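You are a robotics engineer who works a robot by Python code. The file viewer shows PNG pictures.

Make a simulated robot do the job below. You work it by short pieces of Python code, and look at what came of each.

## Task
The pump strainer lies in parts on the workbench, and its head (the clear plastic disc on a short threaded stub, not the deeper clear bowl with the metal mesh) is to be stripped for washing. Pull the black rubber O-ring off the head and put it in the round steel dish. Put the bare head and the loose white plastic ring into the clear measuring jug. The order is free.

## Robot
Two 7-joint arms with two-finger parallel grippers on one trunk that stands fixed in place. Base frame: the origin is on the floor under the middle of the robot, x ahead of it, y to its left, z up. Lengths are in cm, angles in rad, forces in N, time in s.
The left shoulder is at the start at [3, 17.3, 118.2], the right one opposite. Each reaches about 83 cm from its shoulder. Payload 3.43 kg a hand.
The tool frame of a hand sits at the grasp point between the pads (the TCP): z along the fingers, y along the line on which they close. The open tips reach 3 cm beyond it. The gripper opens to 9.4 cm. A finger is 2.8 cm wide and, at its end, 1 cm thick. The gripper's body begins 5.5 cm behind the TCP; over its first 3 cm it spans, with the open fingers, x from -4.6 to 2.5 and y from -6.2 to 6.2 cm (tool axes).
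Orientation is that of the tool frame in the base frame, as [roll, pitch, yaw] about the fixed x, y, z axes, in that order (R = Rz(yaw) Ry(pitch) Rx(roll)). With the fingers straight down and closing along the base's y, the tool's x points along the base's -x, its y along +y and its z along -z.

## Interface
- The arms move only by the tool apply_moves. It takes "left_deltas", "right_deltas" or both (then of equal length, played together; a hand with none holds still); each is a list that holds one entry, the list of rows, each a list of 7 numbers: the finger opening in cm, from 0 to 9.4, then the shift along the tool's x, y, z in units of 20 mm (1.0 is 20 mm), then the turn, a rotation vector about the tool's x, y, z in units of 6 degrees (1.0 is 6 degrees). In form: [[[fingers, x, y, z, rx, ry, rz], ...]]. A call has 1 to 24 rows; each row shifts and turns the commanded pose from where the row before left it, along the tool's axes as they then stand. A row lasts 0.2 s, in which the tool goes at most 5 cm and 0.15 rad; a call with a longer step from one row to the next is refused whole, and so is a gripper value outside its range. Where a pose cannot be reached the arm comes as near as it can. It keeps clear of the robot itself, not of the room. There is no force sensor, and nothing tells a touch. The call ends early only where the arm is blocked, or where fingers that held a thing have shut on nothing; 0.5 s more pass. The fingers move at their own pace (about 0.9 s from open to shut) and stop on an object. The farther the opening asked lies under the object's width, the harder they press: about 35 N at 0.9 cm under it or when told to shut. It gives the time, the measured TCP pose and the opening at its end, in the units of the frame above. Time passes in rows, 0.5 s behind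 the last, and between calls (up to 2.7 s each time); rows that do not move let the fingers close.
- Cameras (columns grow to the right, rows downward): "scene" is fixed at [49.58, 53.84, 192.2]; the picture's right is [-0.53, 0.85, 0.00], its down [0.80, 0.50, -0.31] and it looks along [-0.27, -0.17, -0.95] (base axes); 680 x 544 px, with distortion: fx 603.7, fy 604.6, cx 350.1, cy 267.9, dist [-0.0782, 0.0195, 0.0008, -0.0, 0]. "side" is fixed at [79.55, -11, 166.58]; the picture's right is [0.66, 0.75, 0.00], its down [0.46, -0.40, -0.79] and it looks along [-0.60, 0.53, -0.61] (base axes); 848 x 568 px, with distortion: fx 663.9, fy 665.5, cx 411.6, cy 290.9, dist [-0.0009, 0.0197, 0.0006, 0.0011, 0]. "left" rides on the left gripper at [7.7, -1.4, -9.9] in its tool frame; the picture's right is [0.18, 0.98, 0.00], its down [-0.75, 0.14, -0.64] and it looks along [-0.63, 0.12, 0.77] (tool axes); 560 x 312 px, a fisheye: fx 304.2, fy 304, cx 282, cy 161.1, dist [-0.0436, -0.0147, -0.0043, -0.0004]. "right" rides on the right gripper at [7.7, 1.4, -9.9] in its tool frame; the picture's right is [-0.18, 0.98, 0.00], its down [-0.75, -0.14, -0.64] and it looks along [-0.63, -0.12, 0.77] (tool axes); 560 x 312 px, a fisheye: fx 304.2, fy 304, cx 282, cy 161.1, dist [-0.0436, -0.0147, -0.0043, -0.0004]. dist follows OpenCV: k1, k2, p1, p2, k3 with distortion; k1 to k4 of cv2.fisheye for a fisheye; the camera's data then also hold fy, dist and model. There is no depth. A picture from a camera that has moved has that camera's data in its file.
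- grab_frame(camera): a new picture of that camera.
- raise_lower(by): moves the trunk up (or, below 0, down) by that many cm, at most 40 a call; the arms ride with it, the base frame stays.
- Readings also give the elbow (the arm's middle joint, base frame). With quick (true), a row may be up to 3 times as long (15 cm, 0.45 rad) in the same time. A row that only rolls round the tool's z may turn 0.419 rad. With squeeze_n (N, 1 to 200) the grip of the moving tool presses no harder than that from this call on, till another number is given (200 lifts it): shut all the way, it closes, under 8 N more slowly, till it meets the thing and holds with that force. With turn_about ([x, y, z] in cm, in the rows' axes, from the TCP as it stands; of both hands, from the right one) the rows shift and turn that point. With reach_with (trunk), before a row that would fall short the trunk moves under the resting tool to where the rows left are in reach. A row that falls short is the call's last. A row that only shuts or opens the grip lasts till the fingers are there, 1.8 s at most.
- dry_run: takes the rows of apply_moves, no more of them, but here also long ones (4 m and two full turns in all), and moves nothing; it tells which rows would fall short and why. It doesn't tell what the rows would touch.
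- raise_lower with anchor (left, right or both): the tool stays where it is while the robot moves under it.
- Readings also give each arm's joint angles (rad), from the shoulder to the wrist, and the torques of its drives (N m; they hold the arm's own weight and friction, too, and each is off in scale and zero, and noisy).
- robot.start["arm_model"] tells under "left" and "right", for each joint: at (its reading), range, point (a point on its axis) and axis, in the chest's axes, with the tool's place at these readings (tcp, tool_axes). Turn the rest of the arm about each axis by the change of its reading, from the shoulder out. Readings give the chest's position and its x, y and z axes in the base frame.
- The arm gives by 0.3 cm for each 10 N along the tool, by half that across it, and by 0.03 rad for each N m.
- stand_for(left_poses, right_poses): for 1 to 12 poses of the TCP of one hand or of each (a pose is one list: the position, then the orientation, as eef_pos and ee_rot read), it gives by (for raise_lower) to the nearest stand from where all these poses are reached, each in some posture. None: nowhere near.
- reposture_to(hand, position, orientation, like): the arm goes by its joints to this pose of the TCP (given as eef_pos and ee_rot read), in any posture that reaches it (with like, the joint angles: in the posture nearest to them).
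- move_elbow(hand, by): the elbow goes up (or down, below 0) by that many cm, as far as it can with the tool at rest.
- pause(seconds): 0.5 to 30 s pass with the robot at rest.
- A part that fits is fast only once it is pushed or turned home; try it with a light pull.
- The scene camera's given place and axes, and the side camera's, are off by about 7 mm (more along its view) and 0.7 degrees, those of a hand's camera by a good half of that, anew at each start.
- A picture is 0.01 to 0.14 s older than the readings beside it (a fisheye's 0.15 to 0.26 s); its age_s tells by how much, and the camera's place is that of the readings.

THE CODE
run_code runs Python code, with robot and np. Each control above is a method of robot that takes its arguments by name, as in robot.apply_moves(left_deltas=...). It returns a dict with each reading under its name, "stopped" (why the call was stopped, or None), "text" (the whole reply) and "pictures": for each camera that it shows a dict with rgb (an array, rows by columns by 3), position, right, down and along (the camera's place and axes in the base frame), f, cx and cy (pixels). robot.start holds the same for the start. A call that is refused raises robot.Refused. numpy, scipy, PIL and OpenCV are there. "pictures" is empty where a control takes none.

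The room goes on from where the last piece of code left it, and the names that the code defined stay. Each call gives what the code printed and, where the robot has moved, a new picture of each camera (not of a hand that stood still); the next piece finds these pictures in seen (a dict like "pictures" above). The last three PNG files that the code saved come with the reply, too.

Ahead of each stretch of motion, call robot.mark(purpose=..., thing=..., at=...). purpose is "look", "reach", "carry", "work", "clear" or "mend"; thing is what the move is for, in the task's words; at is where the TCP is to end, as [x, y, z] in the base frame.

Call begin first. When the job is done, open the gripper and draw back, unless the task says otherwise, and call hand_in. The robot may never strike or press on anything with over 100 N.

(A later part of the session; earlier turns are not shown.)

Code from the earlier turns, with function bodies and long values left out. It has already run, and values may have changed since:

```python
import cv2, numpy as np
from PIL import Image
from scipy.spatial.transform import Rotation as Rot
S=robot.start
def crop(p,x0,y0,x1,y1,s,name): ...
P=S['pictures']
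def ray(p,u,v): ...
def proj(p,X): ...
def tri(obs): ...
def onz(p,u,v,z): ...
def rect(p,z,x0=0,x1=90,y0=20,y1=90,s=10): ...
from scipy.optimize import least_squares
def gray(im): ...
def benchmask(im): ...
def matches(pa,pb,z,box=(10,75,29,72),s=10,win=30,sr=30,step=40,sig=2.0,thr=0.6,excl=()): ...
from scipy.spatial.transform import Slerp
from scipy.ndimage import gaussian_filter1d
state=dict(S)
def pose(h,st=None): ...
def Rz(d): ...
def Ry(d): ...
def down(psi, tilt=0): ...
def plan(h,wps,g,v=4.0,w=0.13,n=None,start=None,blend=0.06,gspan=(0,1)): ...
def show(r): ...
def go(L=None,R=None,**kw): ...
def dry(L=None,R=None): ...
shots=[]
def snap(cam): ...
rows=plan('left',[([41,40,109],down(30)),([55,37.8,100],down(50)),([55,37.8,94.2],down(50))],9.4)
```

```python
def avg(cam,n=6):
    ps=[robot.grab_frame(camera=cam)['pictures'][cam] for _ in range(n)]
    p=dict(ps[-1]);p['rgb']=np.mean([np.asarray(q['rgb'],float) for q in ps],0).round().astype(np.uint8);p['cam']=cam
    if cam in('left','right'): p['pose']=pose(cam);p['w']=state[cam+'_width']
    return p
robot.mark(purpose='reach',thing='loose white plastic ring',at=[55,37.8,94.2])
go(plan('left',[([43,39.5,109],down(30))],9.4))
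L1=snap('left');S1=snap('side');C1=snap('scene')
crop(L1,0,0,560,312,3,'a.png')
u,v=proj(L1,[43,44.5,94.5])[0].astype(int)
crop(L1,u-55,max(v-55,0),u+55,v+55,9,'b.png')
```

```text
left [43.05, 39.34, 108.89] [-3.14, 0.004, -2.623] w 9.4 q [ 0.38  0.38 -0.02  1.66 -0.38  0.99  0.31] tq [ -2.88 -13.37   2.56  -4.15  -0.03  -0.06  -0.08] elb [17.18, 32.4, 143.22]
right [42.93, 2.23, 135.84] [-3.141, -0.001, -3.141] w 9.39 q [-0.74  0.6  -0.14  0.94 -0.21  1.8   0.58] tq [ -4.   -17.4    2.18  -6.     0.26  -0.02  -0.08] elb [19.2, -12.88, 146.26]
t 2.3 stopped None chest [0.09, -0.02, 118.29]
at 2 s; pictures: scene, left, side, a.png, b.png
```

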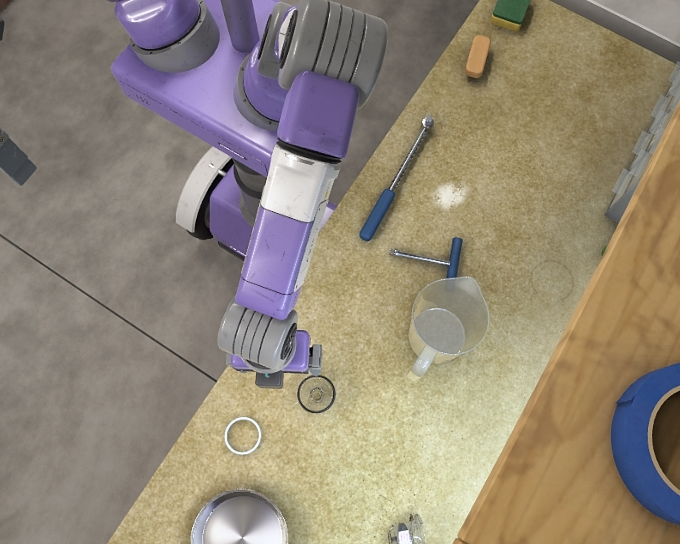

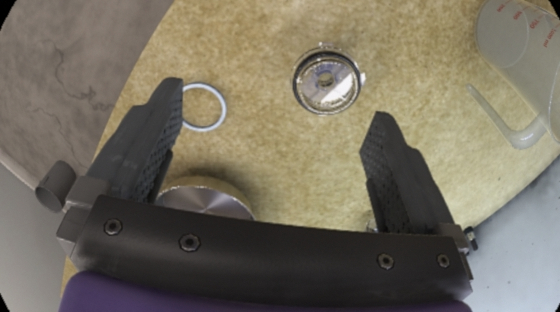

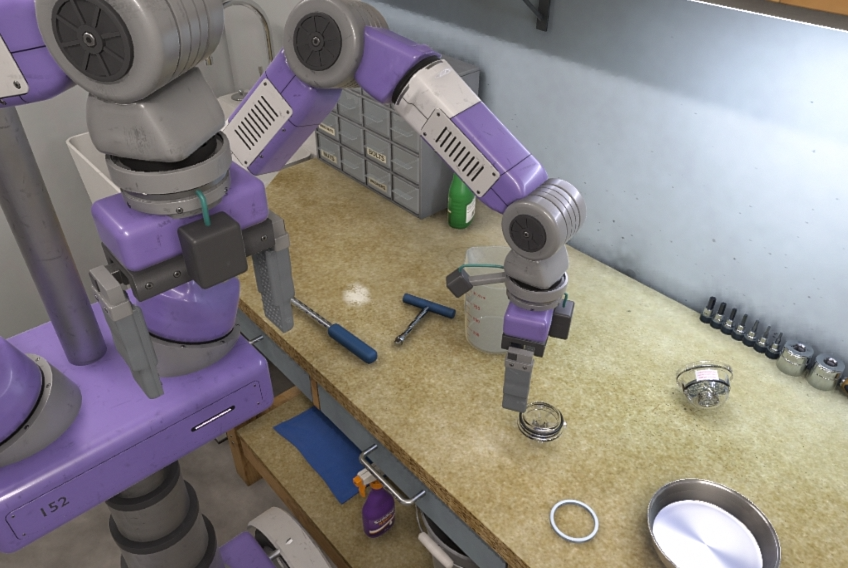

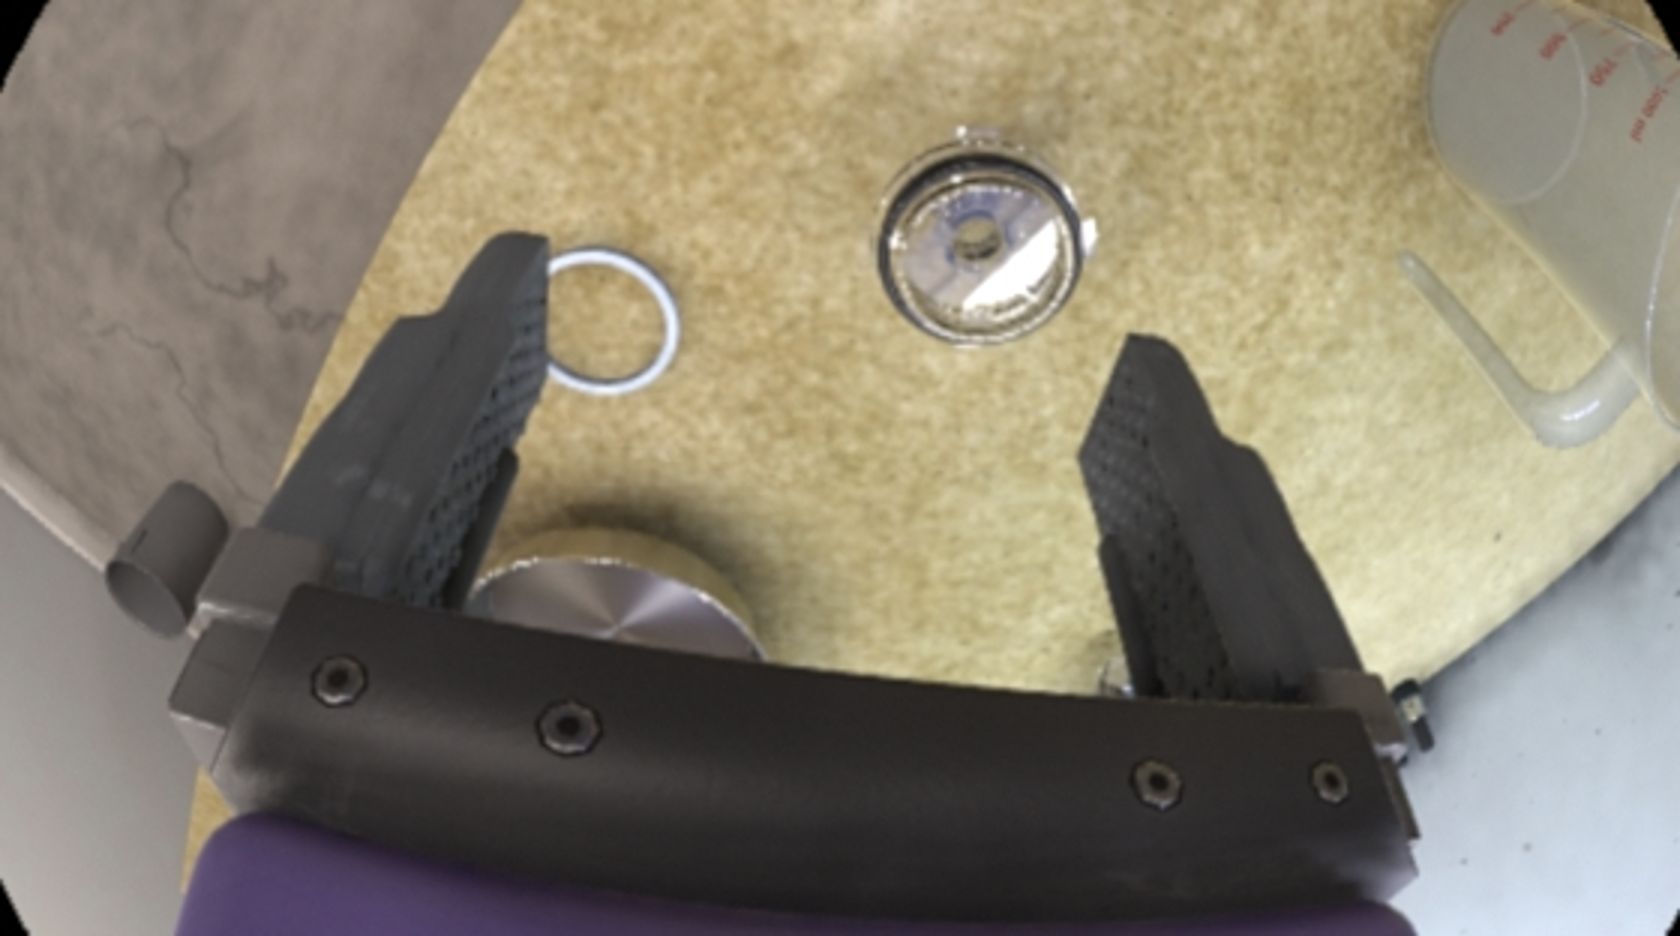

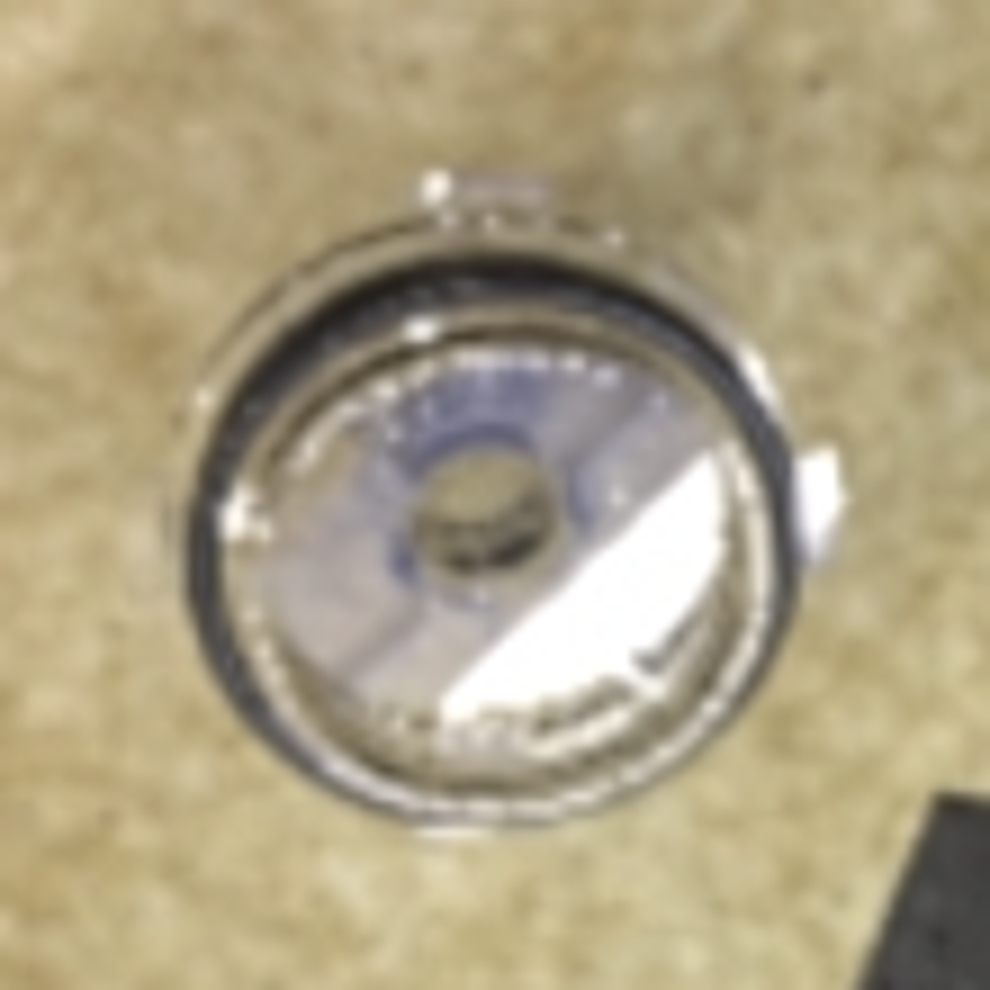

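```python
def camR(p): return np.stack([p['right'],p['down'],p['along']],1)
def adj(p,d):
    R=camR(p);U,_,Vt=np.linalg.svd(R);R=U@Vt
    q=dict(p);q['position']=np.array(p['position'])+R@d[:3];R=R@Rot.from_rotvec(d[3:6]).as_matrix()
    q['right'],q['down'],q['along']=R[:,0],R[:,1],R[:,2];return q
def rays(p,uv):
    K=np.array([[p['f'],0,p['cx']],[0,p['fy'],p['cy']],[0,0,1.]]);pt=np.array(uv,float).reshape(-1,1,2)
    n=(cv2.fisheye.undistortPoints if p['model']=='fisheye' else cv2.undistortPoints)(pt,K,np.array(p['dist'],float)).reshape(-1,2)
    d=np.c_[n,np.ones(len(n))]@camR(p).T;return d/np.linalg.norm(d,axis=1)[:,None]
def onzs(p,uv,z):
    d=rays(p,uv);o=np.array(p['position']);return o+d*((z-o[2])/d[:,2])[:,None]
for p in (P['left'],L1):
    t,R=p['pose'];print(R.T@(p['position']-t),(R.T@camR(p)).round(4).tolist())
t,R=L1['pose']
tips=np.array([[1.4,4.7,3],[-1.4,4.7,3],[1.4,-4.7,3],[-1.4,-4.7,3]])
print(proj(L1,t+tips@R.T))
tipuv=np.array([[376.3,110.8],[359.3,152],[182,78.2],[182,128]])
d=rays(L1,tipuv)@R;o=R.T@(L1['position']-t);print(o+d*((3-o[2])/d[:,2])[:,None])
views={'scene':P['scene'],'side':P['side'],'L0':P['left'],'L1':L1}
M={}
ex=[(43,45,8),(22,57,12)]
for a,b in [('scene','side'),('scene','L0'),('side','L0'),('scene','L1'),('side','L1'),('L0','L1')]:
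    M[a,b]=matches(views[a],views[b],91,excl=ex,step=30,thr=0.85);print(a,b,len(M[a,b]))
extra=[]  # (view, world point, uv, sigma px)
def bundle(verbose=True):
    global CAL,BZ,PV
    cams=['scene','side','left','right'];hv=[k for k in views if views[k]['cam'] in('left','right')]
    def un(x):
        c={k:x[6*i:6*i+6] for i,k in enumerate(cams)};pv={k:x[25+6*i:31+6*i] for i,k in enumerate(hv)}
        return c,x[24],pv
    sg=np.r_[[.7,.7,1.2,.012,.012,.012]*2,[.3,.3,.4,.007,.007,.007]*2,5,[.04,.04,.04,.0015,.0015,.0015]*len(hv)]
    def f(x):
        c,z,pv=un(x);z=z+91
        V={k:adj(v,c[v['cam']]+pv.get(k,0)) for k,v in views.items()}
        r=[]
        for (a,b),m in M.items():
            if len(m): r.append(((onzs(V[a],[q[0] for q in m],z)-onzs(V[b],[q[1] for q in m],z))[:,:2]/0.04).ravel())
        r=np.concatenate(r);r=np.sign(r)*np.sqrt(2*np.log1p(r*r/2)*1.0)
        e=[(proj(V[k],X)[0]-uv)/s for k,X,uv,s in extra]
        return np.concatenate([r]+e+[x/sg])
    s=least_squares(f,np.zeros(len(sg)),x_scale=sg)
    CAL,BZ,PV=un(s.x);BZ+=91
    sd=np.sqrt(np.diag(np.linalg.inv(s.jac.T@s.jac)))
    print('bench',round(BZ,3),'+-',sd[24].round(3),'rms',np.sqrt(np.mean(s.fun**2)).round(2))
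    for i,k in enumerate(cams): print(k,CAL[k][:3],np.degrees(CAL[k][3:]),'sd',sd[6*i:6*i+3],np.degrees(sd[6*i+3:6*i+6]))
    for k in PV: print(k,PV[k][:3],np.degrees(PV[k][3:]))
bundle()
def cal(p): 
    if isinstance(p,str): return adj(views[p],CAL[views[p]['cam']]+PV.get(p,0))
    return adj(p,CAL[p['cam']])
q=cal(L1);d=rays(q,tipuv)@R;o=R.T@(q['position']-t);print(o+d*((3-o[2])/d[:,2])[:,None])
print('white',tri([(cal('scene'),242.5,435.5),(cal('side'),574,521),(cal('L0'),242,137.7)]))
```

```text
[ 7.79 -1.51 -9.94] [[0.1838, -0.7524, -0.6326], [0.9829, 0.1392, 0.1201], [-0.0023, -0.6439, 0.7652]]
[  7.56  -1.49 -10.22] [[0.1844, -0.7554, -0.6289], [0.9829, 0.1404, 0.1194], [-0.0019, -0.6401, 0.7683]]
[[378.17 103.79]
 [361.   146.37]
 [192.25  72.56]
 [190.6  120.57]]
[[ 0.98  4.75  3.  ]
 [-1.8   4.74  3.  ]
 [ 1.03 -5.22  3.  ]
 [-1.96 -5.19  3.  ]]
scene side 76
scene L0 37
side L0 39
scene L1 14
side L1 18
L0 L1 15
bench 90.213 +- 0.333 rms 0.3
scene [ 0.46  0.21 -1.7 ] [-0.36  0.76  0.07] sd [0.3  0.3  0.36] [0.13 0.17 0.23]
side [0.38 0.22 0.98] [ 0.08 -0.27  0.06] sd [0.37 0.28 0.37] [0.04 0.19 0.15]
left [0.49 0.12 0.22] [0.26 0.12 0.05] sd [0.17 0.23 0.27] [0.08 0.16 0.19]
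right [-0. -0. -0.] [ 0.  0. -0.] sd [0.3 0.3 0.4] [0.4 0.4 0.4]
L0 [-0.01  0.03  0.  ] [-0.02 -0.07  0.02]
L1 [ 0.01 -0.03 -0.  ] [ 0.03  0.07 -0.02]
[[ 0.96  5.24  3.  ]
 [-1.79  5.23  3.  ]
 [ 1.01 -4.63  3.  ]
 [-1.94 -4.59  3.  ]]
white (array([55.08, 38.23, 90.43]), [0.04, 0.03, 0.02])
at 2 s; pictures: none, as the robot has not moved
```

```python
r=robot.grab_frame(camera='left');print(r.keys(),r['text']);print(r['pictures']['left']['position'],L1['position'])
def overlay(p,box,s,name,polys=(),pts=()):
    x0,y0,x1,y1=box
    im=np.array(Image.fromarray(np.asarray(p['rgb']).astype(np.uint8)).crop(box).resize(((x1-x0)*s,(y1-y0)*s),Image.BICUBIC))
    cols=[(255,0,0),(0,200,0),(0,0,255),(255,0,255),(0,255,255),(255,255,0)]
    for i,X in enumerate(polys):
        uv=((proj(p,X)-[x0,y0]+0.5)*s-0.5)
        cv2.polylines(im,[(uv*16).round().astype(np.int32)],True,cols[i%6],1,cv2.LINE_AA,4)
    for i,X in enumerate(pts):
        for uv in ((proj(p,X)-[x0,y0]+0.5)*s-0.5): cv2.circle(im,tuple(int(a) for a in (uv*16).round()),24,cols[i%6],-1,cv2.LINE_AA,4)
    Image.fromarray(im).save(name)
def tippolys(ps,w):
    t,R=ps
    return [t+np.array([[1.4,s*w/2,3],[-1.4,s*w/2,3],[-1.4,s*(w/2+1),3],[1.4,s*(w/2+1),3]])@R.T for s in(1,-1)]
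overlay(cal('side'),(120,270,310,410),7,'a.png',tippolys(P['right']['pose'],9.4))
overlay(cal(S1),(485,340,575,450),10,'b.png',tippolys(L1['pose'],9.4))
overlay(cal(P['right']),(130,60,450,200),5,'c.png',tippolys(P['right']['pose'],9.4))
```

```text
dict_keys(['stopped', 'text', 'taken', 'pictures']) taken
[ 37.18  34.29 119.08] [ 37.18  34.29 119.08]
at 2 s; pictures: a.png, b.png, c.png
```

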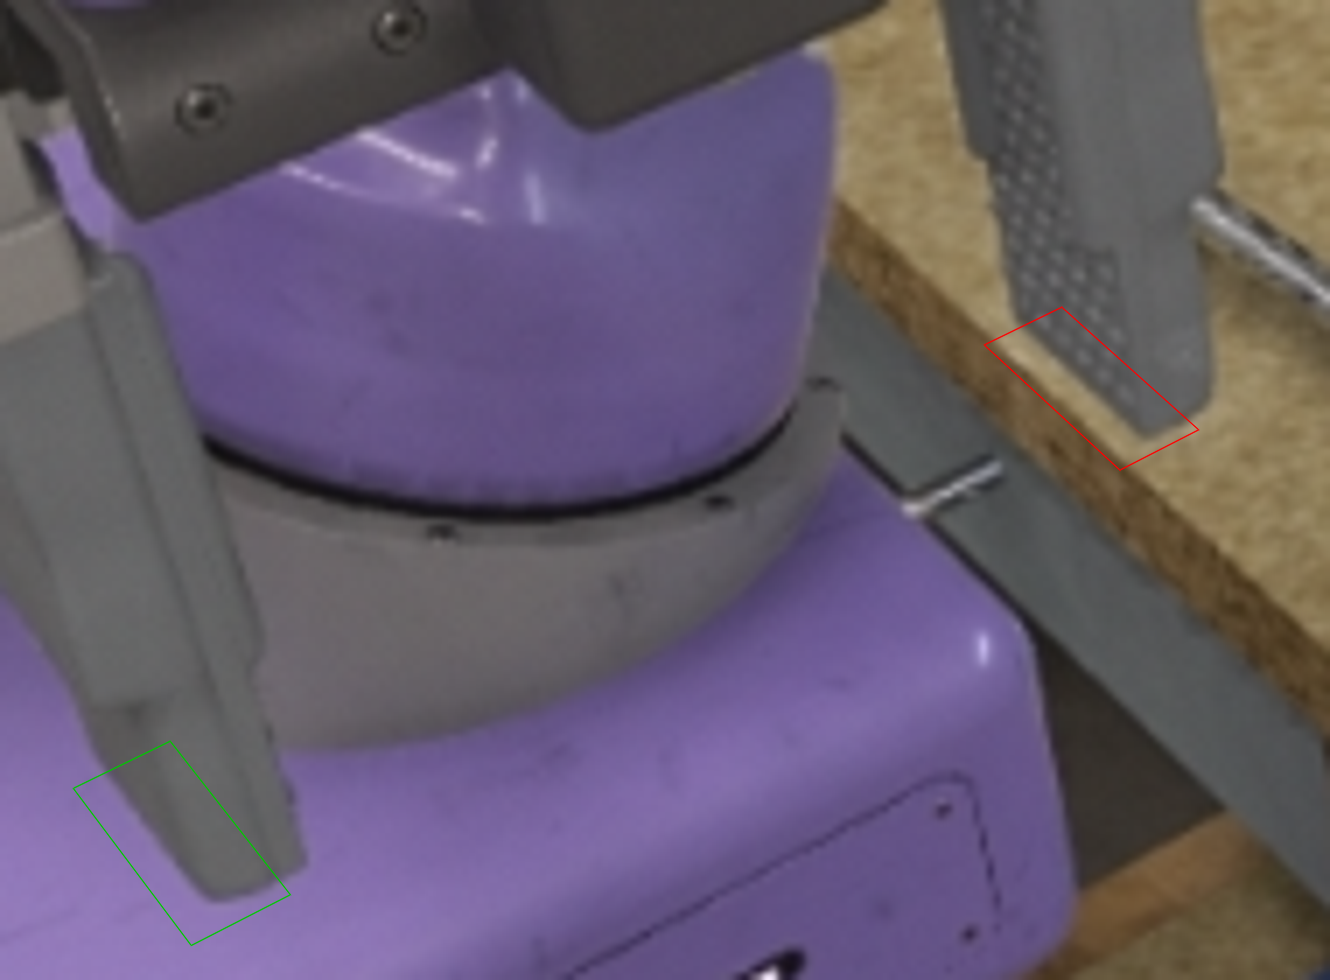

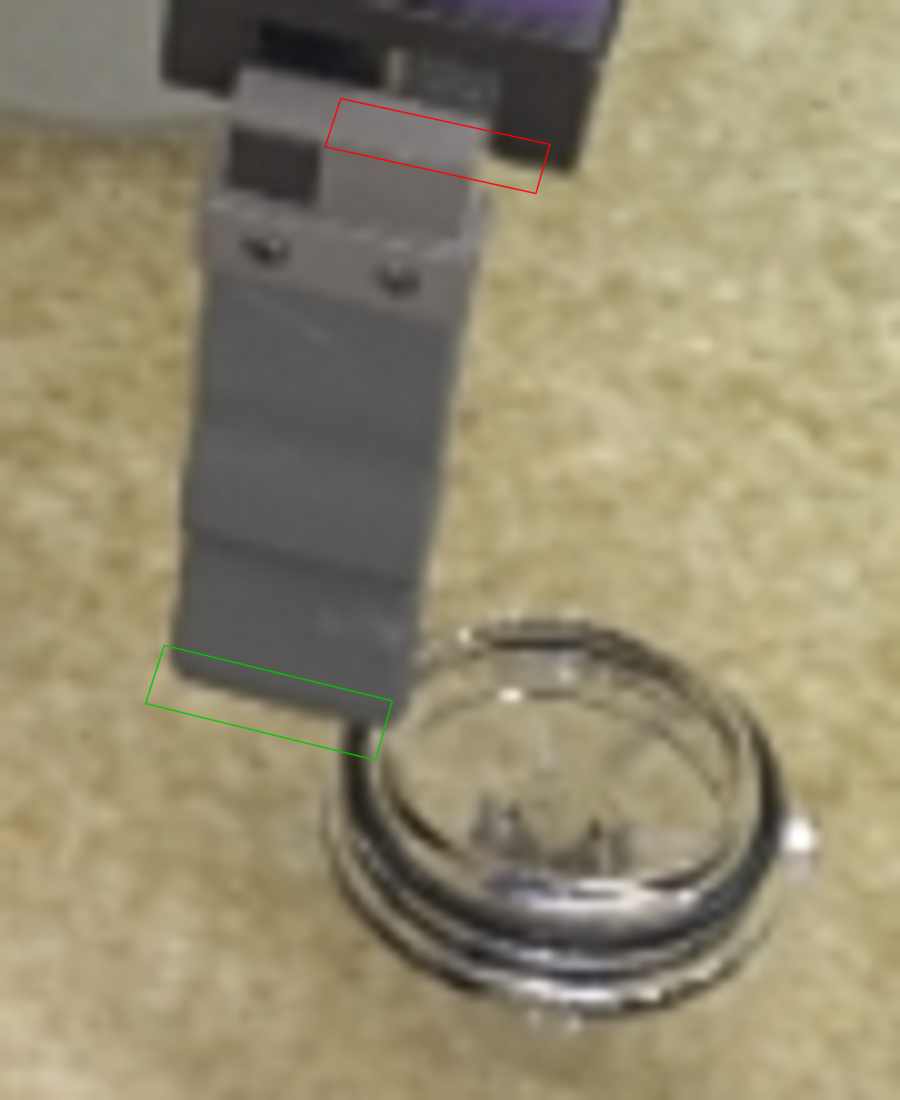

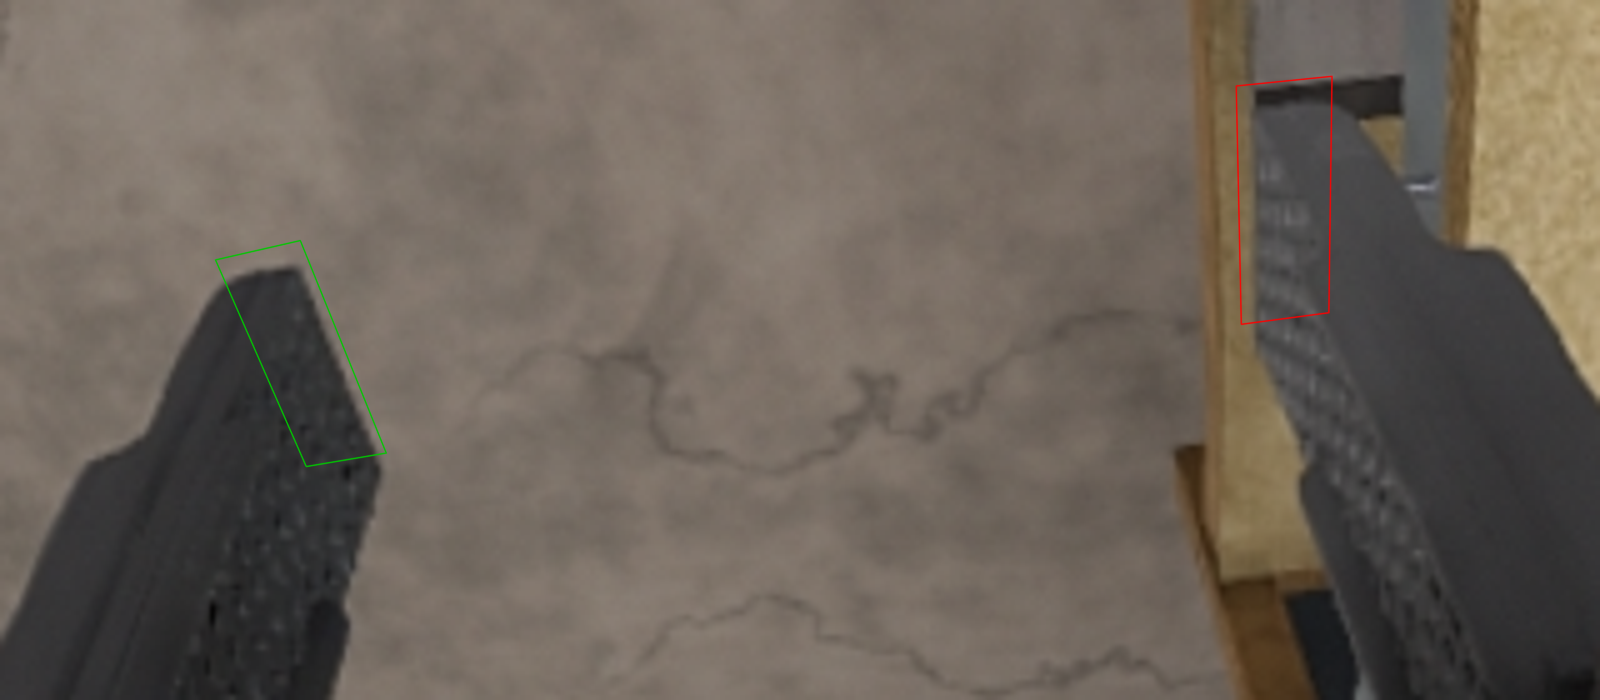

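```python
def fk(h,q,chest=None):
    m=S['arm_model'][h];R=np.eye(3);t=np.zeros(3);pts=[]
    for i in range(7):
        a=np.array(m['axis'][i]);a=a/np.linalg.norm(a);p=np.array(m['point'][i]);pts.append(R@p+t)
        Ri=Rot.from_rotvec(a*(q[i]-m['at'][i])).as_matrix()
        t=t+R@(p-Ri@p);R=R@Ri
    c=np.array(chest if chest is not None else state['chest position'])
    return R@np.array(m['tcp'])+t+c,R@np.array(m['tool_axes']).T,np.array(pts)+c
for st in(S,state):
  for h in('left','right'):
    t,R,_=fk(h,st[h+'_joint angles'],st['chest position']);print(h,t,Rot.from_matrix(R).as_euler('xyz').round(4).tolist(),st[h+'_eef_pos'],st[h+'_ee_rot'])
print(seen['left']['position'],L1['position'],state['pictures'].keys(),state['chest axes'])
t,R=P['right']['pose'];print(R.T@(P['right']['position']-t))
print(state['text'])
```

```text
left [ 26.93  40.33 129.87] [-3.1411, -0.0012, -3.1406] [26.89, 40.42, 129.9] [-3.141, -0.001, -3.14]
right [ 42.95   2.19 135.86] [-3.1407, -0.0013, 3.1409] [42.92, 2.23, 135.84] [-3.141, -0.001, -3.141]
left [ 43.16  39.3  109.  ] [-3.1414, 0.0001, -2.6221] [43.05, 39.34, 108.89] [-3.14, 0.004, -2.623]
right [ 42.96   2.19 135.86] [-3.1407, -0.0013, 3.1409] [42.93, 2.23, 135.84] [-3.141, -0.001, -3.141]
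[ 37.18  34.29 119.08] [ 37.18  34.29 119.08] dict_keys([]) [[1.0, 0.0, -0.0001], [0.0, 1.0, 0.0], [0.0001, 0.0, 1.0]]
[  7.79   1.27 -10.02]
time: 2.3
left_eef_pos: [43.05, 39.34, 108.89]
left_ee_rot: [-3.14, 0.004, -2.623]
left_width: 9.4
left_joint angles: [0.384, 0.384, -0.017, 1.663, -0.38, 0.988, 0.314]
left_joint torques: [-2.88, -13.37, 2.56, -4.15, -0.03, -0.06, -0.08]
left_elbow: [17.18, 32.4, 143.22]
right_eef_pos: [42.93, 2.23, 135.84]
right_ee_rot: [-3.141, -0.001, -3.141]
right_width: 9.39
right_joint angles: [-0.74, 0.604, -0.145, 0.939, -0.208, 1.805, 0.585]
right_joint torques: [-4.0, -17.4, 2.18, -6.0, 0.26, -0.02, -0.08]
right_elbow: [19.2, -12.88, 146.26]
left joints allow a turn about the tool's z of: [3.665, -3.84]
trunk travel left (down, up): [-29.9, 11.1]
chest position: [0.09, -0.02, 118.29]
chest axes: [[1.0, 0.0, -0.0001], [0.0, 1.0, 0.0], [0.0001, 0.0, 1.0]]
at 2 s; pictures: none, as the robot has not moved
```

```python
def pose(h,st=None):
    st=st or state
    t,R,_=fk(h,st[h+'_joint angles'],st['chest position']);return t,Rot.from_matrix(R).as_matrix()
MOUNT={'left':(np.array([7.7,-1.4,-9.9]),np.array([[0.1841,-0.7539,-0.6307],[0.9829,0.1405,0.119],[0,-0.642,0.7667]])),
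       'right':(np.array([7.7,1.4,-9.9]),np.array([[-0.1841,-0.7539,-0.6307],[0.9829,-0.1405,-0.119],[0,-0.642,0.7667]]))}
def remount(p,ps):
    t,R=ps;o,A=MOUNT[p['cam']];A=R@Rot.from_matrix(A).as_matrix()
    p['given']=(p['position'],camR(p));p['pose']=ps;p['position']=t+R@o;p['right'],p['down'],p['along']=A[:,0],A[:,1],A[:,2]
def snap(cam):
    p=dict(robot.grab_frame(camera=cam)['pictures'][cam]);p['cam']=cam
    p['hands']={h:(pose(h),state[h+'_width']) for h in('left','right')}
    if cam in('left','right'): remount(p,pose(cam));p['w']=state[cam+'_width']
    shots.append(p);return p
remount(P['left'],pose('left',S));remount(P['right'],pose('right',S));remount(L1,pose('left'))
views['R0']=P['right']
c=lambda x,y,x0,y0,s:np.array([x0+(x+0.5)/s-0.5,y0+(y+0.5)/s-0.5])
# tip observations: view, hand pose, width, sign x, sign y, uv, sigma
tipobs=[('L1',L1['pose'],9.4,1,1,c(1130,334,0,0,3),1),('L1',L1['pose'],9.4,-1,1,c(1079,457,0,0,3),1),('L1',L1['pose'],9.4,1,-1,c(547,236,0,0,3),1),('L1',L1['pose'],9.4,-1,-1,c(548,380,0,0,3),np.array([1,3])),
 ('R0',P['right']['pose'],9.4,1,-1,c(297,267,130,60,5),1),('R0',P['right']['pose'],9.4,-1,-1,c(382,470,130,60,5),1),('R0',P['right']['pose'],9.4,1,1,c(1254,107,130,60,5),1),('R0',P['right']['pose'],9.4,-1,1,c(1257,345,130,60,5),np.array([1,3])),
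 ('side',P['right']['pose'],9.4,-1,1,c(1143,437,120,270,7),.7),('side',P['right']['pose'],9.4,1,1,c(1015,318,120,270,7),.7),('side',P['right']['pose'],9.4,-1,-1,c(308,862,120,270,7),.7)]
ptobs=[[('scene',(242.5,435.5)),('side',(574,521)),('R0',(461.7,40.7))]]
def bundle(verbose=True):
    global CAL,BZ,PV,TIP
    cams=['scene','side','left','right'];hv=[k for k in views if views[k]['cam'] in('left','right')]
    def un(x):
        c={k:x[6*i:6*i+6] for i,k in enumerate(cams)};pv={k:x[28+6*i:34+6*i] for i,k in enumerate(hv)}
        return c,x[24]+91,pv,x[25:28]+[1.4,0,3]
    sg=np.r_[[.7,.7,1.2,.012,.012,.012]*2,[.3,.3,.4,.007,.007,.007]*2,5,.05,.05,.4,[.05,.05,.05,.0015,.0015,.0015]*len(hv)]
    def f(x):
        c,z,pv,tp=un(x)
        V={k:adj(v,c[v['cam']]+pv.get(k,0)) for k,v in views.items()}
        r=[]
        for (a,b),m in M.items():
            if len(m): r.append(((onzs(V[a],[q[0] for q in m],z)-onzs(V[b],[q[1] for q in m],z))[:,:2]/0.025).ravel())
        r=np.concatenate(r);r=np.sign(r)*np.sqrt(2*np.log1p(r*r/2)*1.0)
        e=[(proj(adj(views[k],c[views[k]['cam']]),ps[0]+ps[1]@[sx*tp[0],sy*(w/2+tp[1]),tp[2]])[0]-uv)/s for k,ps,w,sx,sy,uv,s in tipobs]
        for ob in ptobs:
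            X,_=tri([(V[k],)+tuple(uv) for k,uv in ob]);e+=[(proj(V[k],X)[0]-uv)/0.5 for k,uv in ob]
        return np.concatenate([r]+e+[x/sg])
    s=least_squares(f,np.zeros(len(sg)),x_scale=sg)
    CAL,BZ,PV,TIP=un(s.x)
    sd=np.sqrt(np.diag(np.linalg.inv(s.jac.T@s.jac)))
    print('bench',round(BZ,3),'+-',sd[24].round(3),'rms',np.sqrt(np.mean(s.fun**2)).round(2),'tip',TIP,sd[25:28])
    for i,k in enumerate(cams): print(k,CAL[k][:3],np.degrees(CAL[k][3:]),'sd',sd[6*i:6*i+3],np.degrees(sd[6*i+3:6*i+6]))
    for k in PV: print(k,PV[k][:3],np.degrees(PV[k][3:]))
bundle()
print('white',tri([(cal('scene'),242.5,435.5),(cal('side'),574,521),(cal('L0'),242,137.7)]))
```

```text
bench 90.121 +- 0.211 rms 0.39 tip [1.35 0.06 2.86] [0.02 0.02 0.2 ]
scene [ 0.18  0.11 -1.61] [-0.35  0.74  0.1 ] sd [0.19 0.19 0.24] [0.09 0.11 0.13]
side [0.11 0.43 0.8 ] [ 0.08 -0.25  0.08] sd [0.13 0.16 0.19] [0.02 0.11 0.08]
left [0.16 0.03 0.09] [0.15 0.13 0.09] sd [0.04 0.13 0.16] [0.07 0.11 0.11]
right [-0.11 -0.12 -0.07] [-0.08 -0.33  0.03] sd [0.06 0.14 0.18] [0.25 0.19 0.21]
L0 [0.   0.03 0.02] [-0.04 -0.01  0.05]
L1 [ 0.04 -0.01 -0.04] [ 0.04  0.05 -0.03]
R0 [-0.  0.  0.] [-0.01 -0.01 -0.  ]
white (array([55.12, 37.88, 90.34]), [0.04, 0.02, 0.02])
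at 2 s; pictures: none, as the robot has not moved
```

```python
def circ(c,r,n=72,R=np.eye(3)):
    a=np.linspace(0,2*np.pi,n,endpoint=False);return np.array(c)+np.stack([r*np.cos(a),r*np.sin(a),0*a],1)@R.T
def fitcirc(obs,x0,fixz=None):
    def f(x):
        z=x[2] if fixz is None else fixz
        return np.concatenate([np.linalg.norm(onzs(p,uv,z)[:,:2]-x[:2],axis=1)-x[3] for p,uv in obs]+[[1e-3*(x[2]-x0[2])]])
    s=least_squares(f,x0);print(s.x,'rms',np.sqrt(np.mean(s.fun**2)).round(3));return s.x
cs=lambda L,x0,y0,s:[c(x,y,x0,y0,s) for x,y in L]
JR=fitcirc([(cal('scene'),cs([(727,200),(735,155),(765,112),(957,205),(945,250),(900,298),(850,313),(745,262)],170,250,3)),
            (cal('side'),cs([(185,49),(240,60),(280,90),(294,120),(280,152),(235,171),(190,175),(130,166),(90,143)],440,230,3))],[24,56,105,5.6])
JB=fitcirc([(cal('scene'),cs([(805,175),(760,187),(850,190),(880,225),(885,260),(876,295)],170,250,3)),
            (cal('side'),cs([(160,260),(200,265),(235,290),(120,265),(170,368),(215,358),(110,353)],440,230,3))],[24,56,91,4.6])
DR=fitcirc([(cal('scene'),cs([(63,860),(85,785),(140,733),(210,716),(280,735),(335,792),(353,860)],170,250,3)),
            (cal('side'),cs([(622,860),(645,795),(700,754),(760,744),(850,765),(940,822),(1000,895),(1022,970)],440,230,3))],[68,46,94,7.6])
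polys=[circ(JR[:3],JR[3]),circ(JB[:3],JB[3]),circ(DR[:3],DR[3]),circ([55.12,37.88,90.34],3.1)]
overlay(cal('side'),(440,230,848,568),3,'a.png',polys)
overlay(cal('L0'),(200,0,480,240),4,'b.png',polys)
overlay(cal('L1'),(0,0,560,312),3,'c.png',polys)
```

```text
[ 23.3   56.89 104.65   5.86] rms 0.077
[23.06 57.12 90.21  4.78] rms 0.073
[68.03 46.73 94.36  7.46] rms 0.071
at 2 s; pictures: a.png, b.png, c.png
```

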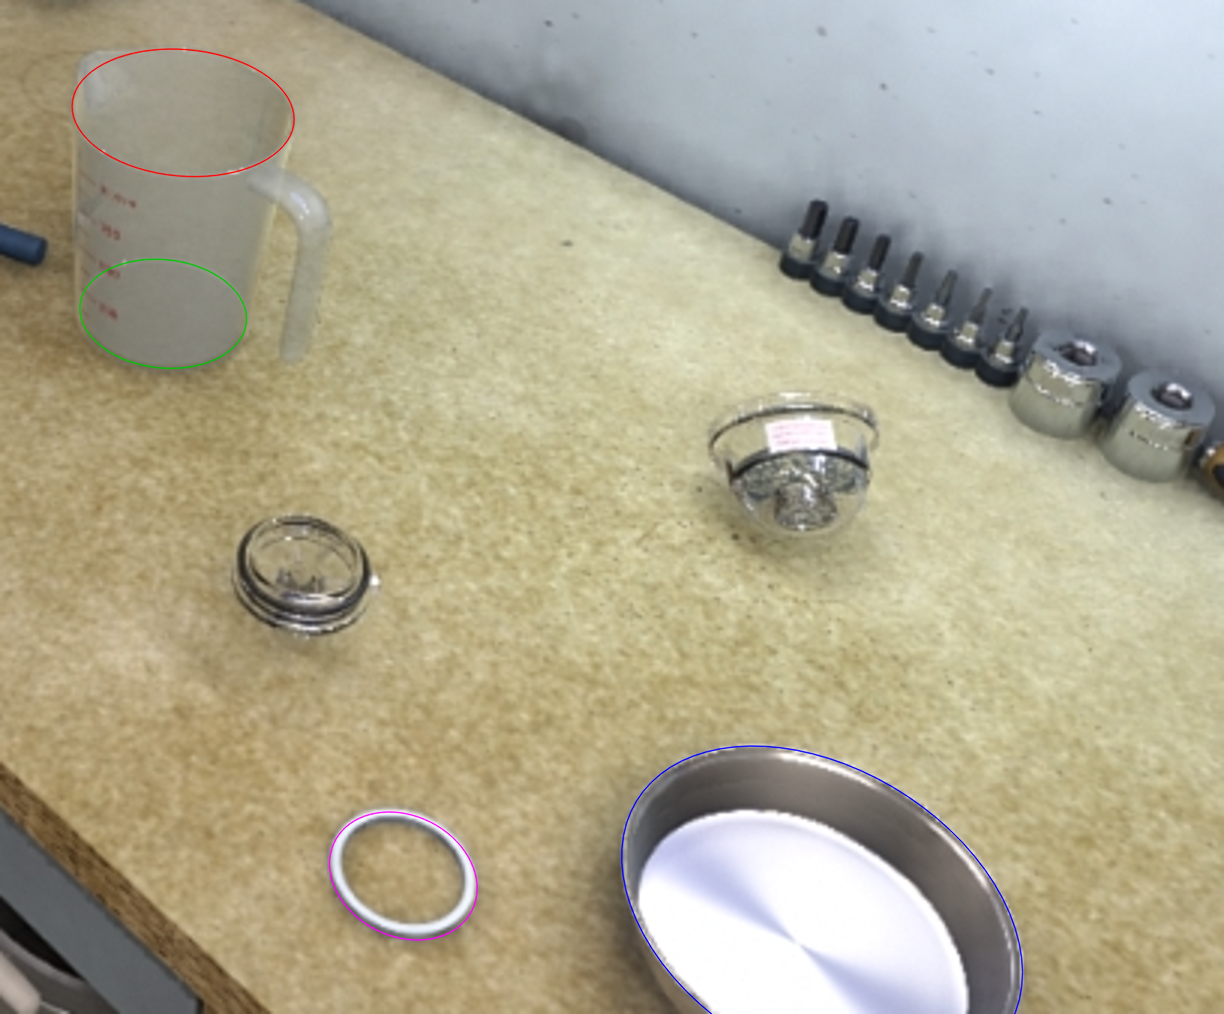

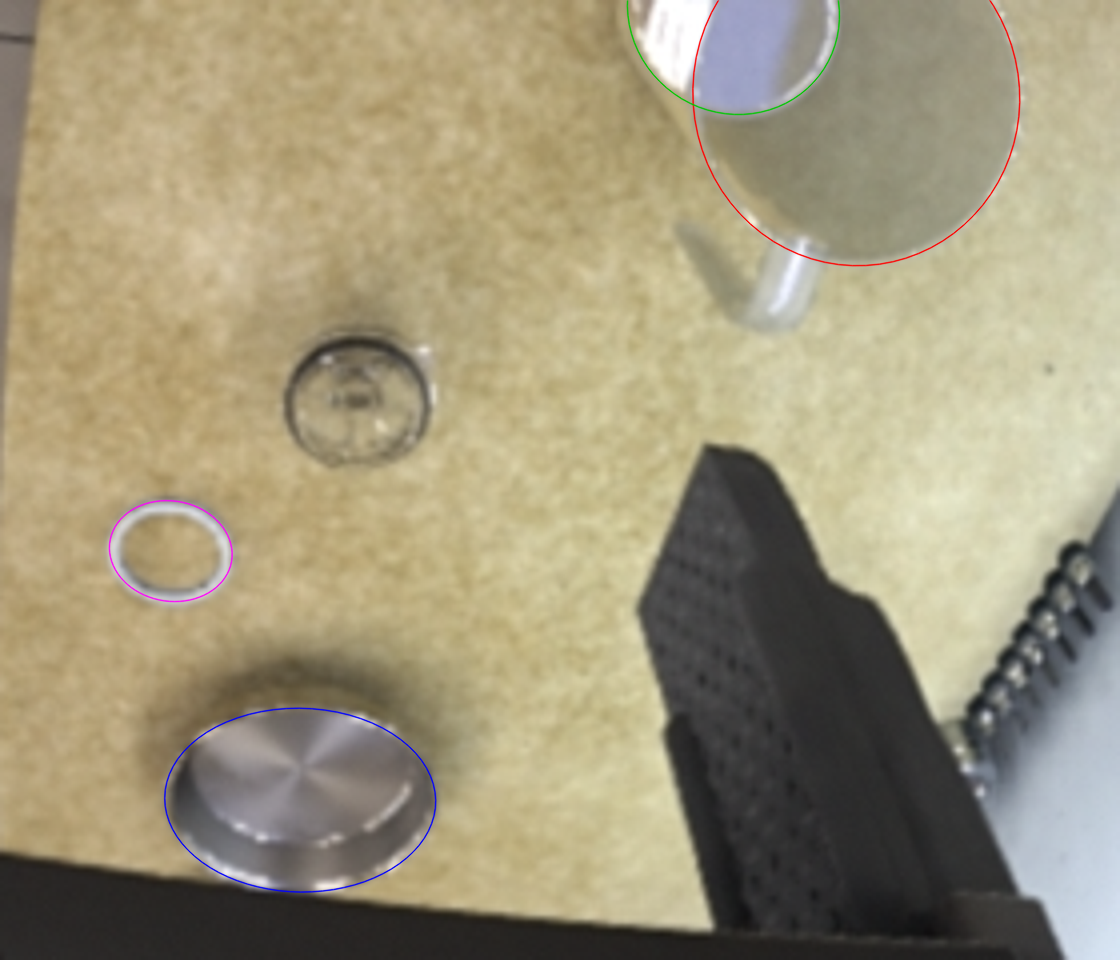

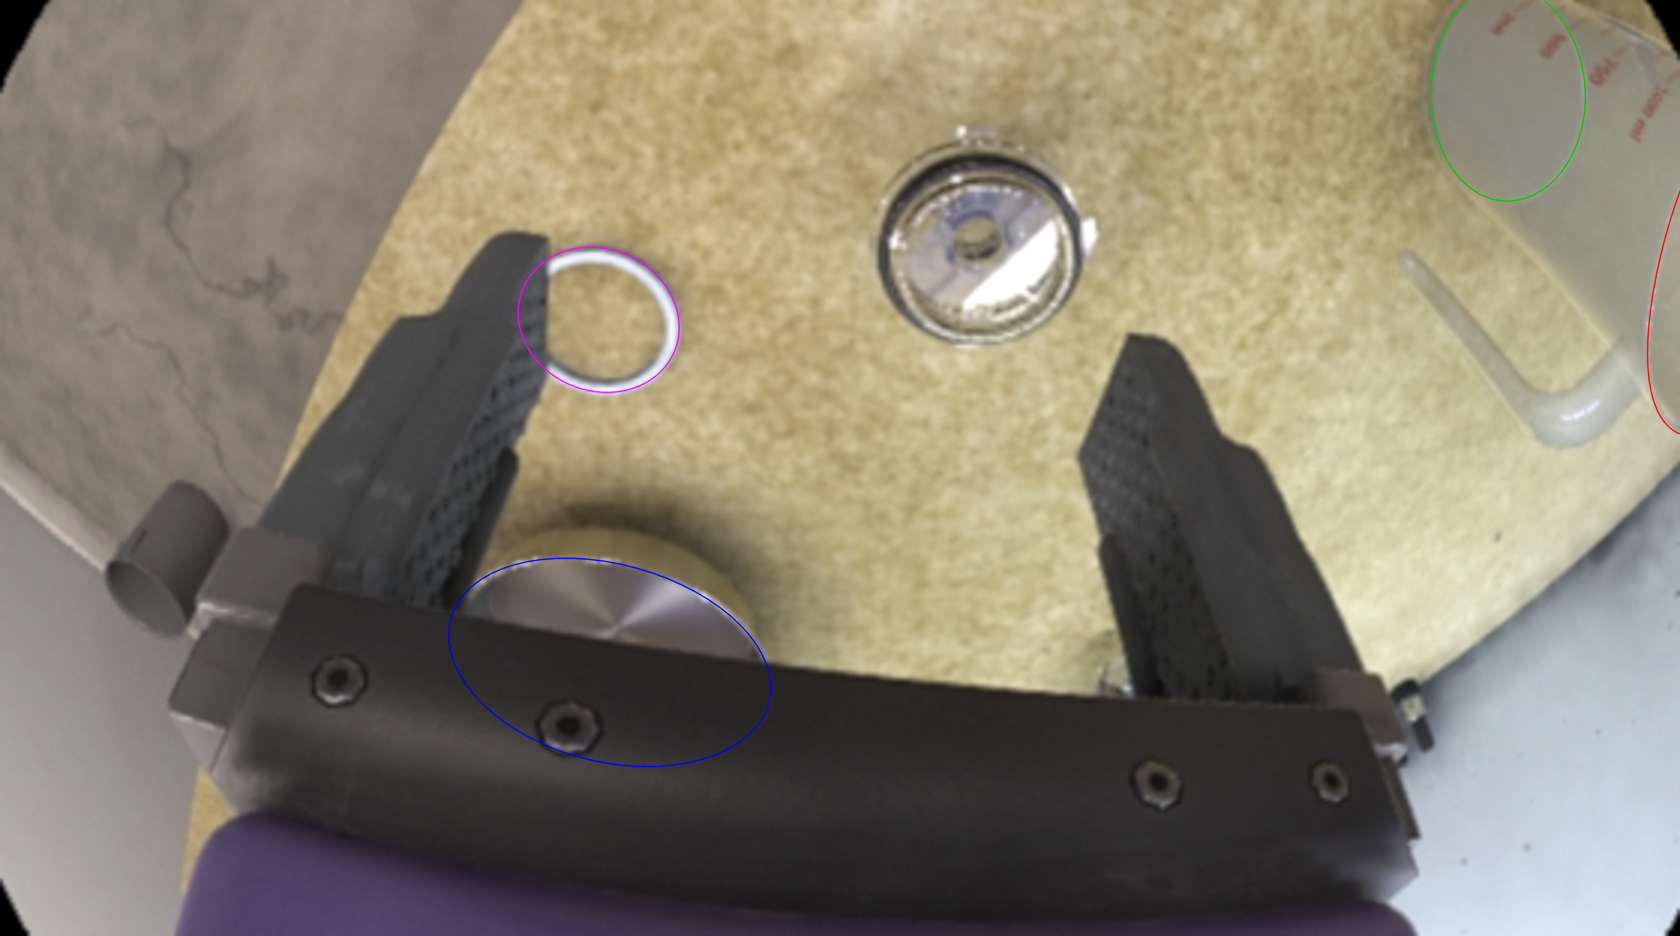

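```python
W=np.array([55.12,37.88]);Rw=down(50);gw=W+2.85*Rw[:2,1]
robot.mark(purpose='reach',thing='loose white plastic ring',at=[gw[0],gw[1],93.1])
go(plan('left',[([gw[0],gw[1],96.2],Rw)],(9.4,2.8),gspan=(0,0.7)))
L2=snap('left');S2=snap('side');views['L2']=L2
def addview(k,others=('scene','side'),excl=[(43,45,8),(22,57,12)]):
    for a in others:
        M[a,k]=matches(cal(a),cal(k),BZ,excl=excl,win=20,sr=10,step=20,thr=0.85,sig=1.6);print(a,k,len(M[a,k]),np.mean([q[4] for q in M[a,k]],0) if M[a,k] else '')
addview('L2',('scene','side','L1'));bundle()
overlay(cal('L2'),(0,0,560,312),3,'a.png',[circ([55.12,37.88,90.34],3.1)])
```

```text
left [52.88, 39.69, 96.18] [3.139, -0.001, -2.27] w 2.75 q [ 0.35  0.87 -0.1   1.23 -0.31  0.93  0.64] tq [ -4.25 -17.27   1.7   -3.9   -0.09  -0.05  -0.06] elb [28.39, 32.93, 131.81]
right [42.91, 2.23, 135.85] [-3.141, -0.001, -3.141] w 9.39 q [-0.74  0.6  -0.14  0.94 -0.21  1.8   0.58] tq [ -3.43 -17.77   2.12  -5.92   0.16  -0.07  -0.03] elb [19.2, -12.88, 146.26]
t 4.0 stopped None chest [0.07, -0.02, 118.3]
scene L2 51 [-0.03  0.15]
side L2 42 [-0.04  0.16]
L1 L2 22 [-0.05  0.17]
bench 90.091 +- 0.207 rms 0.39 tip [1.36 0.07 2.89] [0.02 0.02 0.2 ]
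scene [ 0.16  0.14 -1.7 ] [-0.32  0.76  0.  ] sd [0.18 0.17 0.22] [0.08 0.1  0.1 ]
side [0.2  0.44 0.72] [ 0.08 -0.32  0.02] sd [0.1  0.16 0.16] [0.02 0.09 0.07]
left [0.16 0.03 0.06] [0.2  0.14 0.03] sd [0.03 0.13 0.16] [0.05 0.08 0.1 ]
right [-0.11 -0.13 -0.09] [-0.08 -0.31  0.04] sd [0.06 0.14 0.18] [0.25 0.19 0.21]
L0 [0.   0.03 0.01] [-0.08  0.02  0.04]
L1 [ 0.06 -0.01 -0.01] [ 0.    0.08 -0.03]
R0 [-0.  0.  0.] [-0.01 -0.01 -0.  ]
L2 [-0.02 -0.02 -0.03] [ 0.08 -0.06  0.  ]
at 4 s; pictures: scene, left, side, a.png
```

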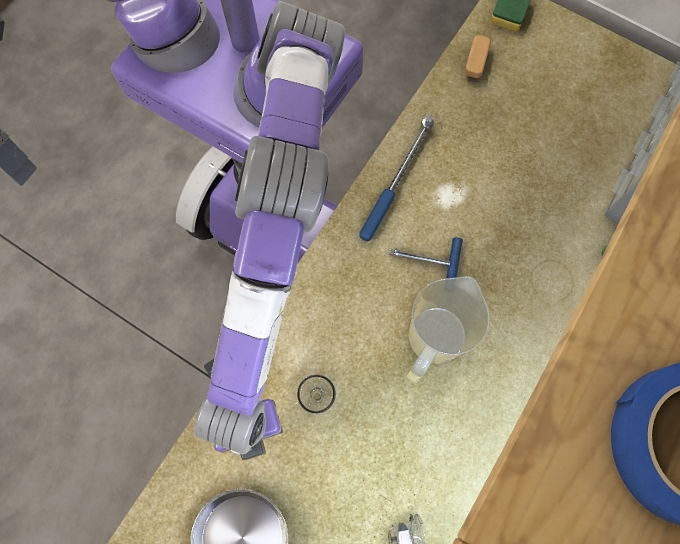

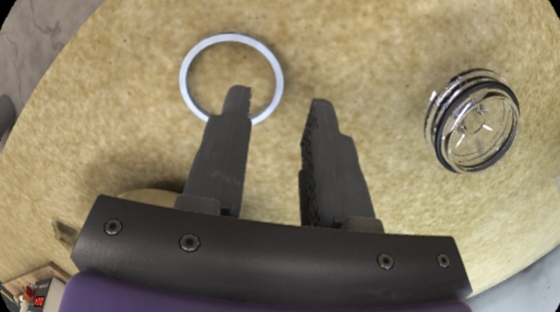

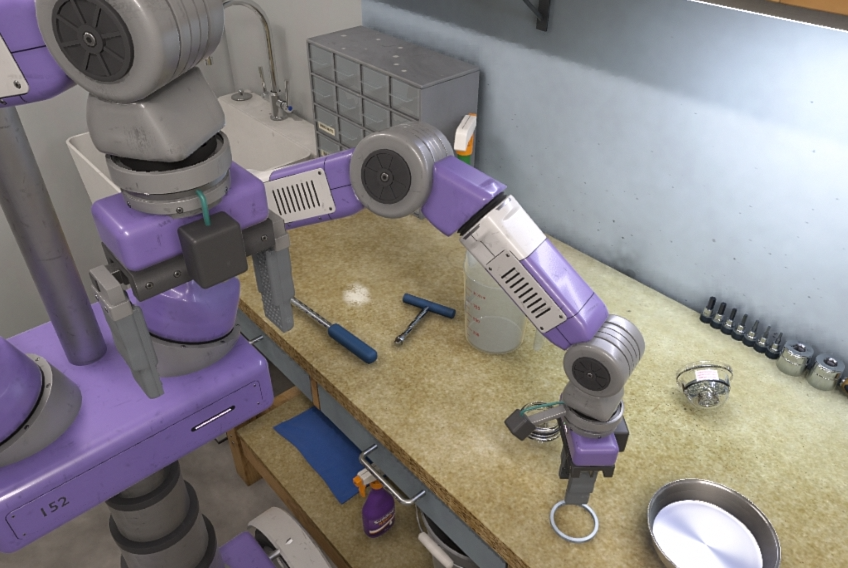

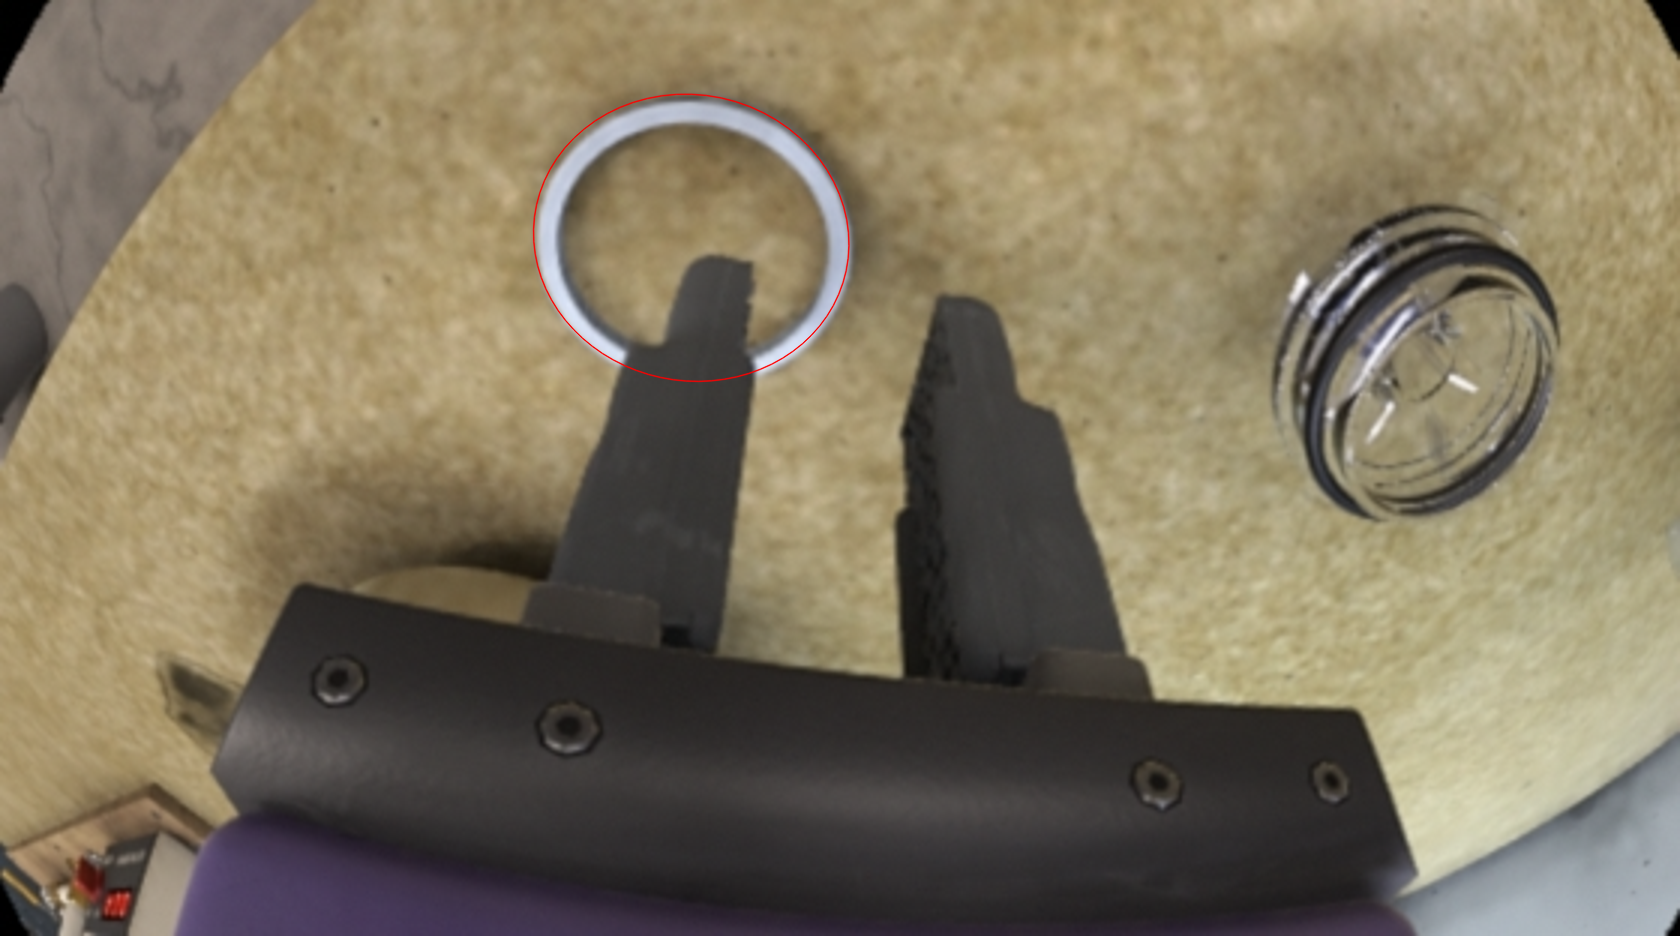

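```python
crop(L2,410,55,535,185,9,'a.png')
q=cal('L2')
x=fitcirc([(q,cs([(690,98),(538,235),(851,245),(580,135),(800,140),(820,330),(575,325),(625,368),(757,374)],0,0,3))],[55,38,90.4,3.1],fixz=90.45)
x2=fitcirc([(q,cs([(690,124),(559,235),(828,245),(600,150),(785,157),(800,320),(590,312)],0,0,3))],[55,38,90.4,2.6],fixz=90.45)
print(pose('left'))
print('white',tri([(cal('scene'),242.5,435.5),(cal('side'),574,521),(cal('L0'),242,137.7)]))
```

```text
[55.05 37.94 90.4   3.07] rms 0.033
[55.03 37.93 90.4   2.6 ] rms 0.032
(array([52.94, 39.77, 96.32]), array([[-0.64, -0.77, -0.  ],
       [-0.77,  0.64,  0.  ],
       [ 0.  ,  0.  , -1.  ]]))
white (array([55.13, 37.92, 90.31]), [0.04, 0.02, 0.03])
at 4 s; pictures: a.png
```

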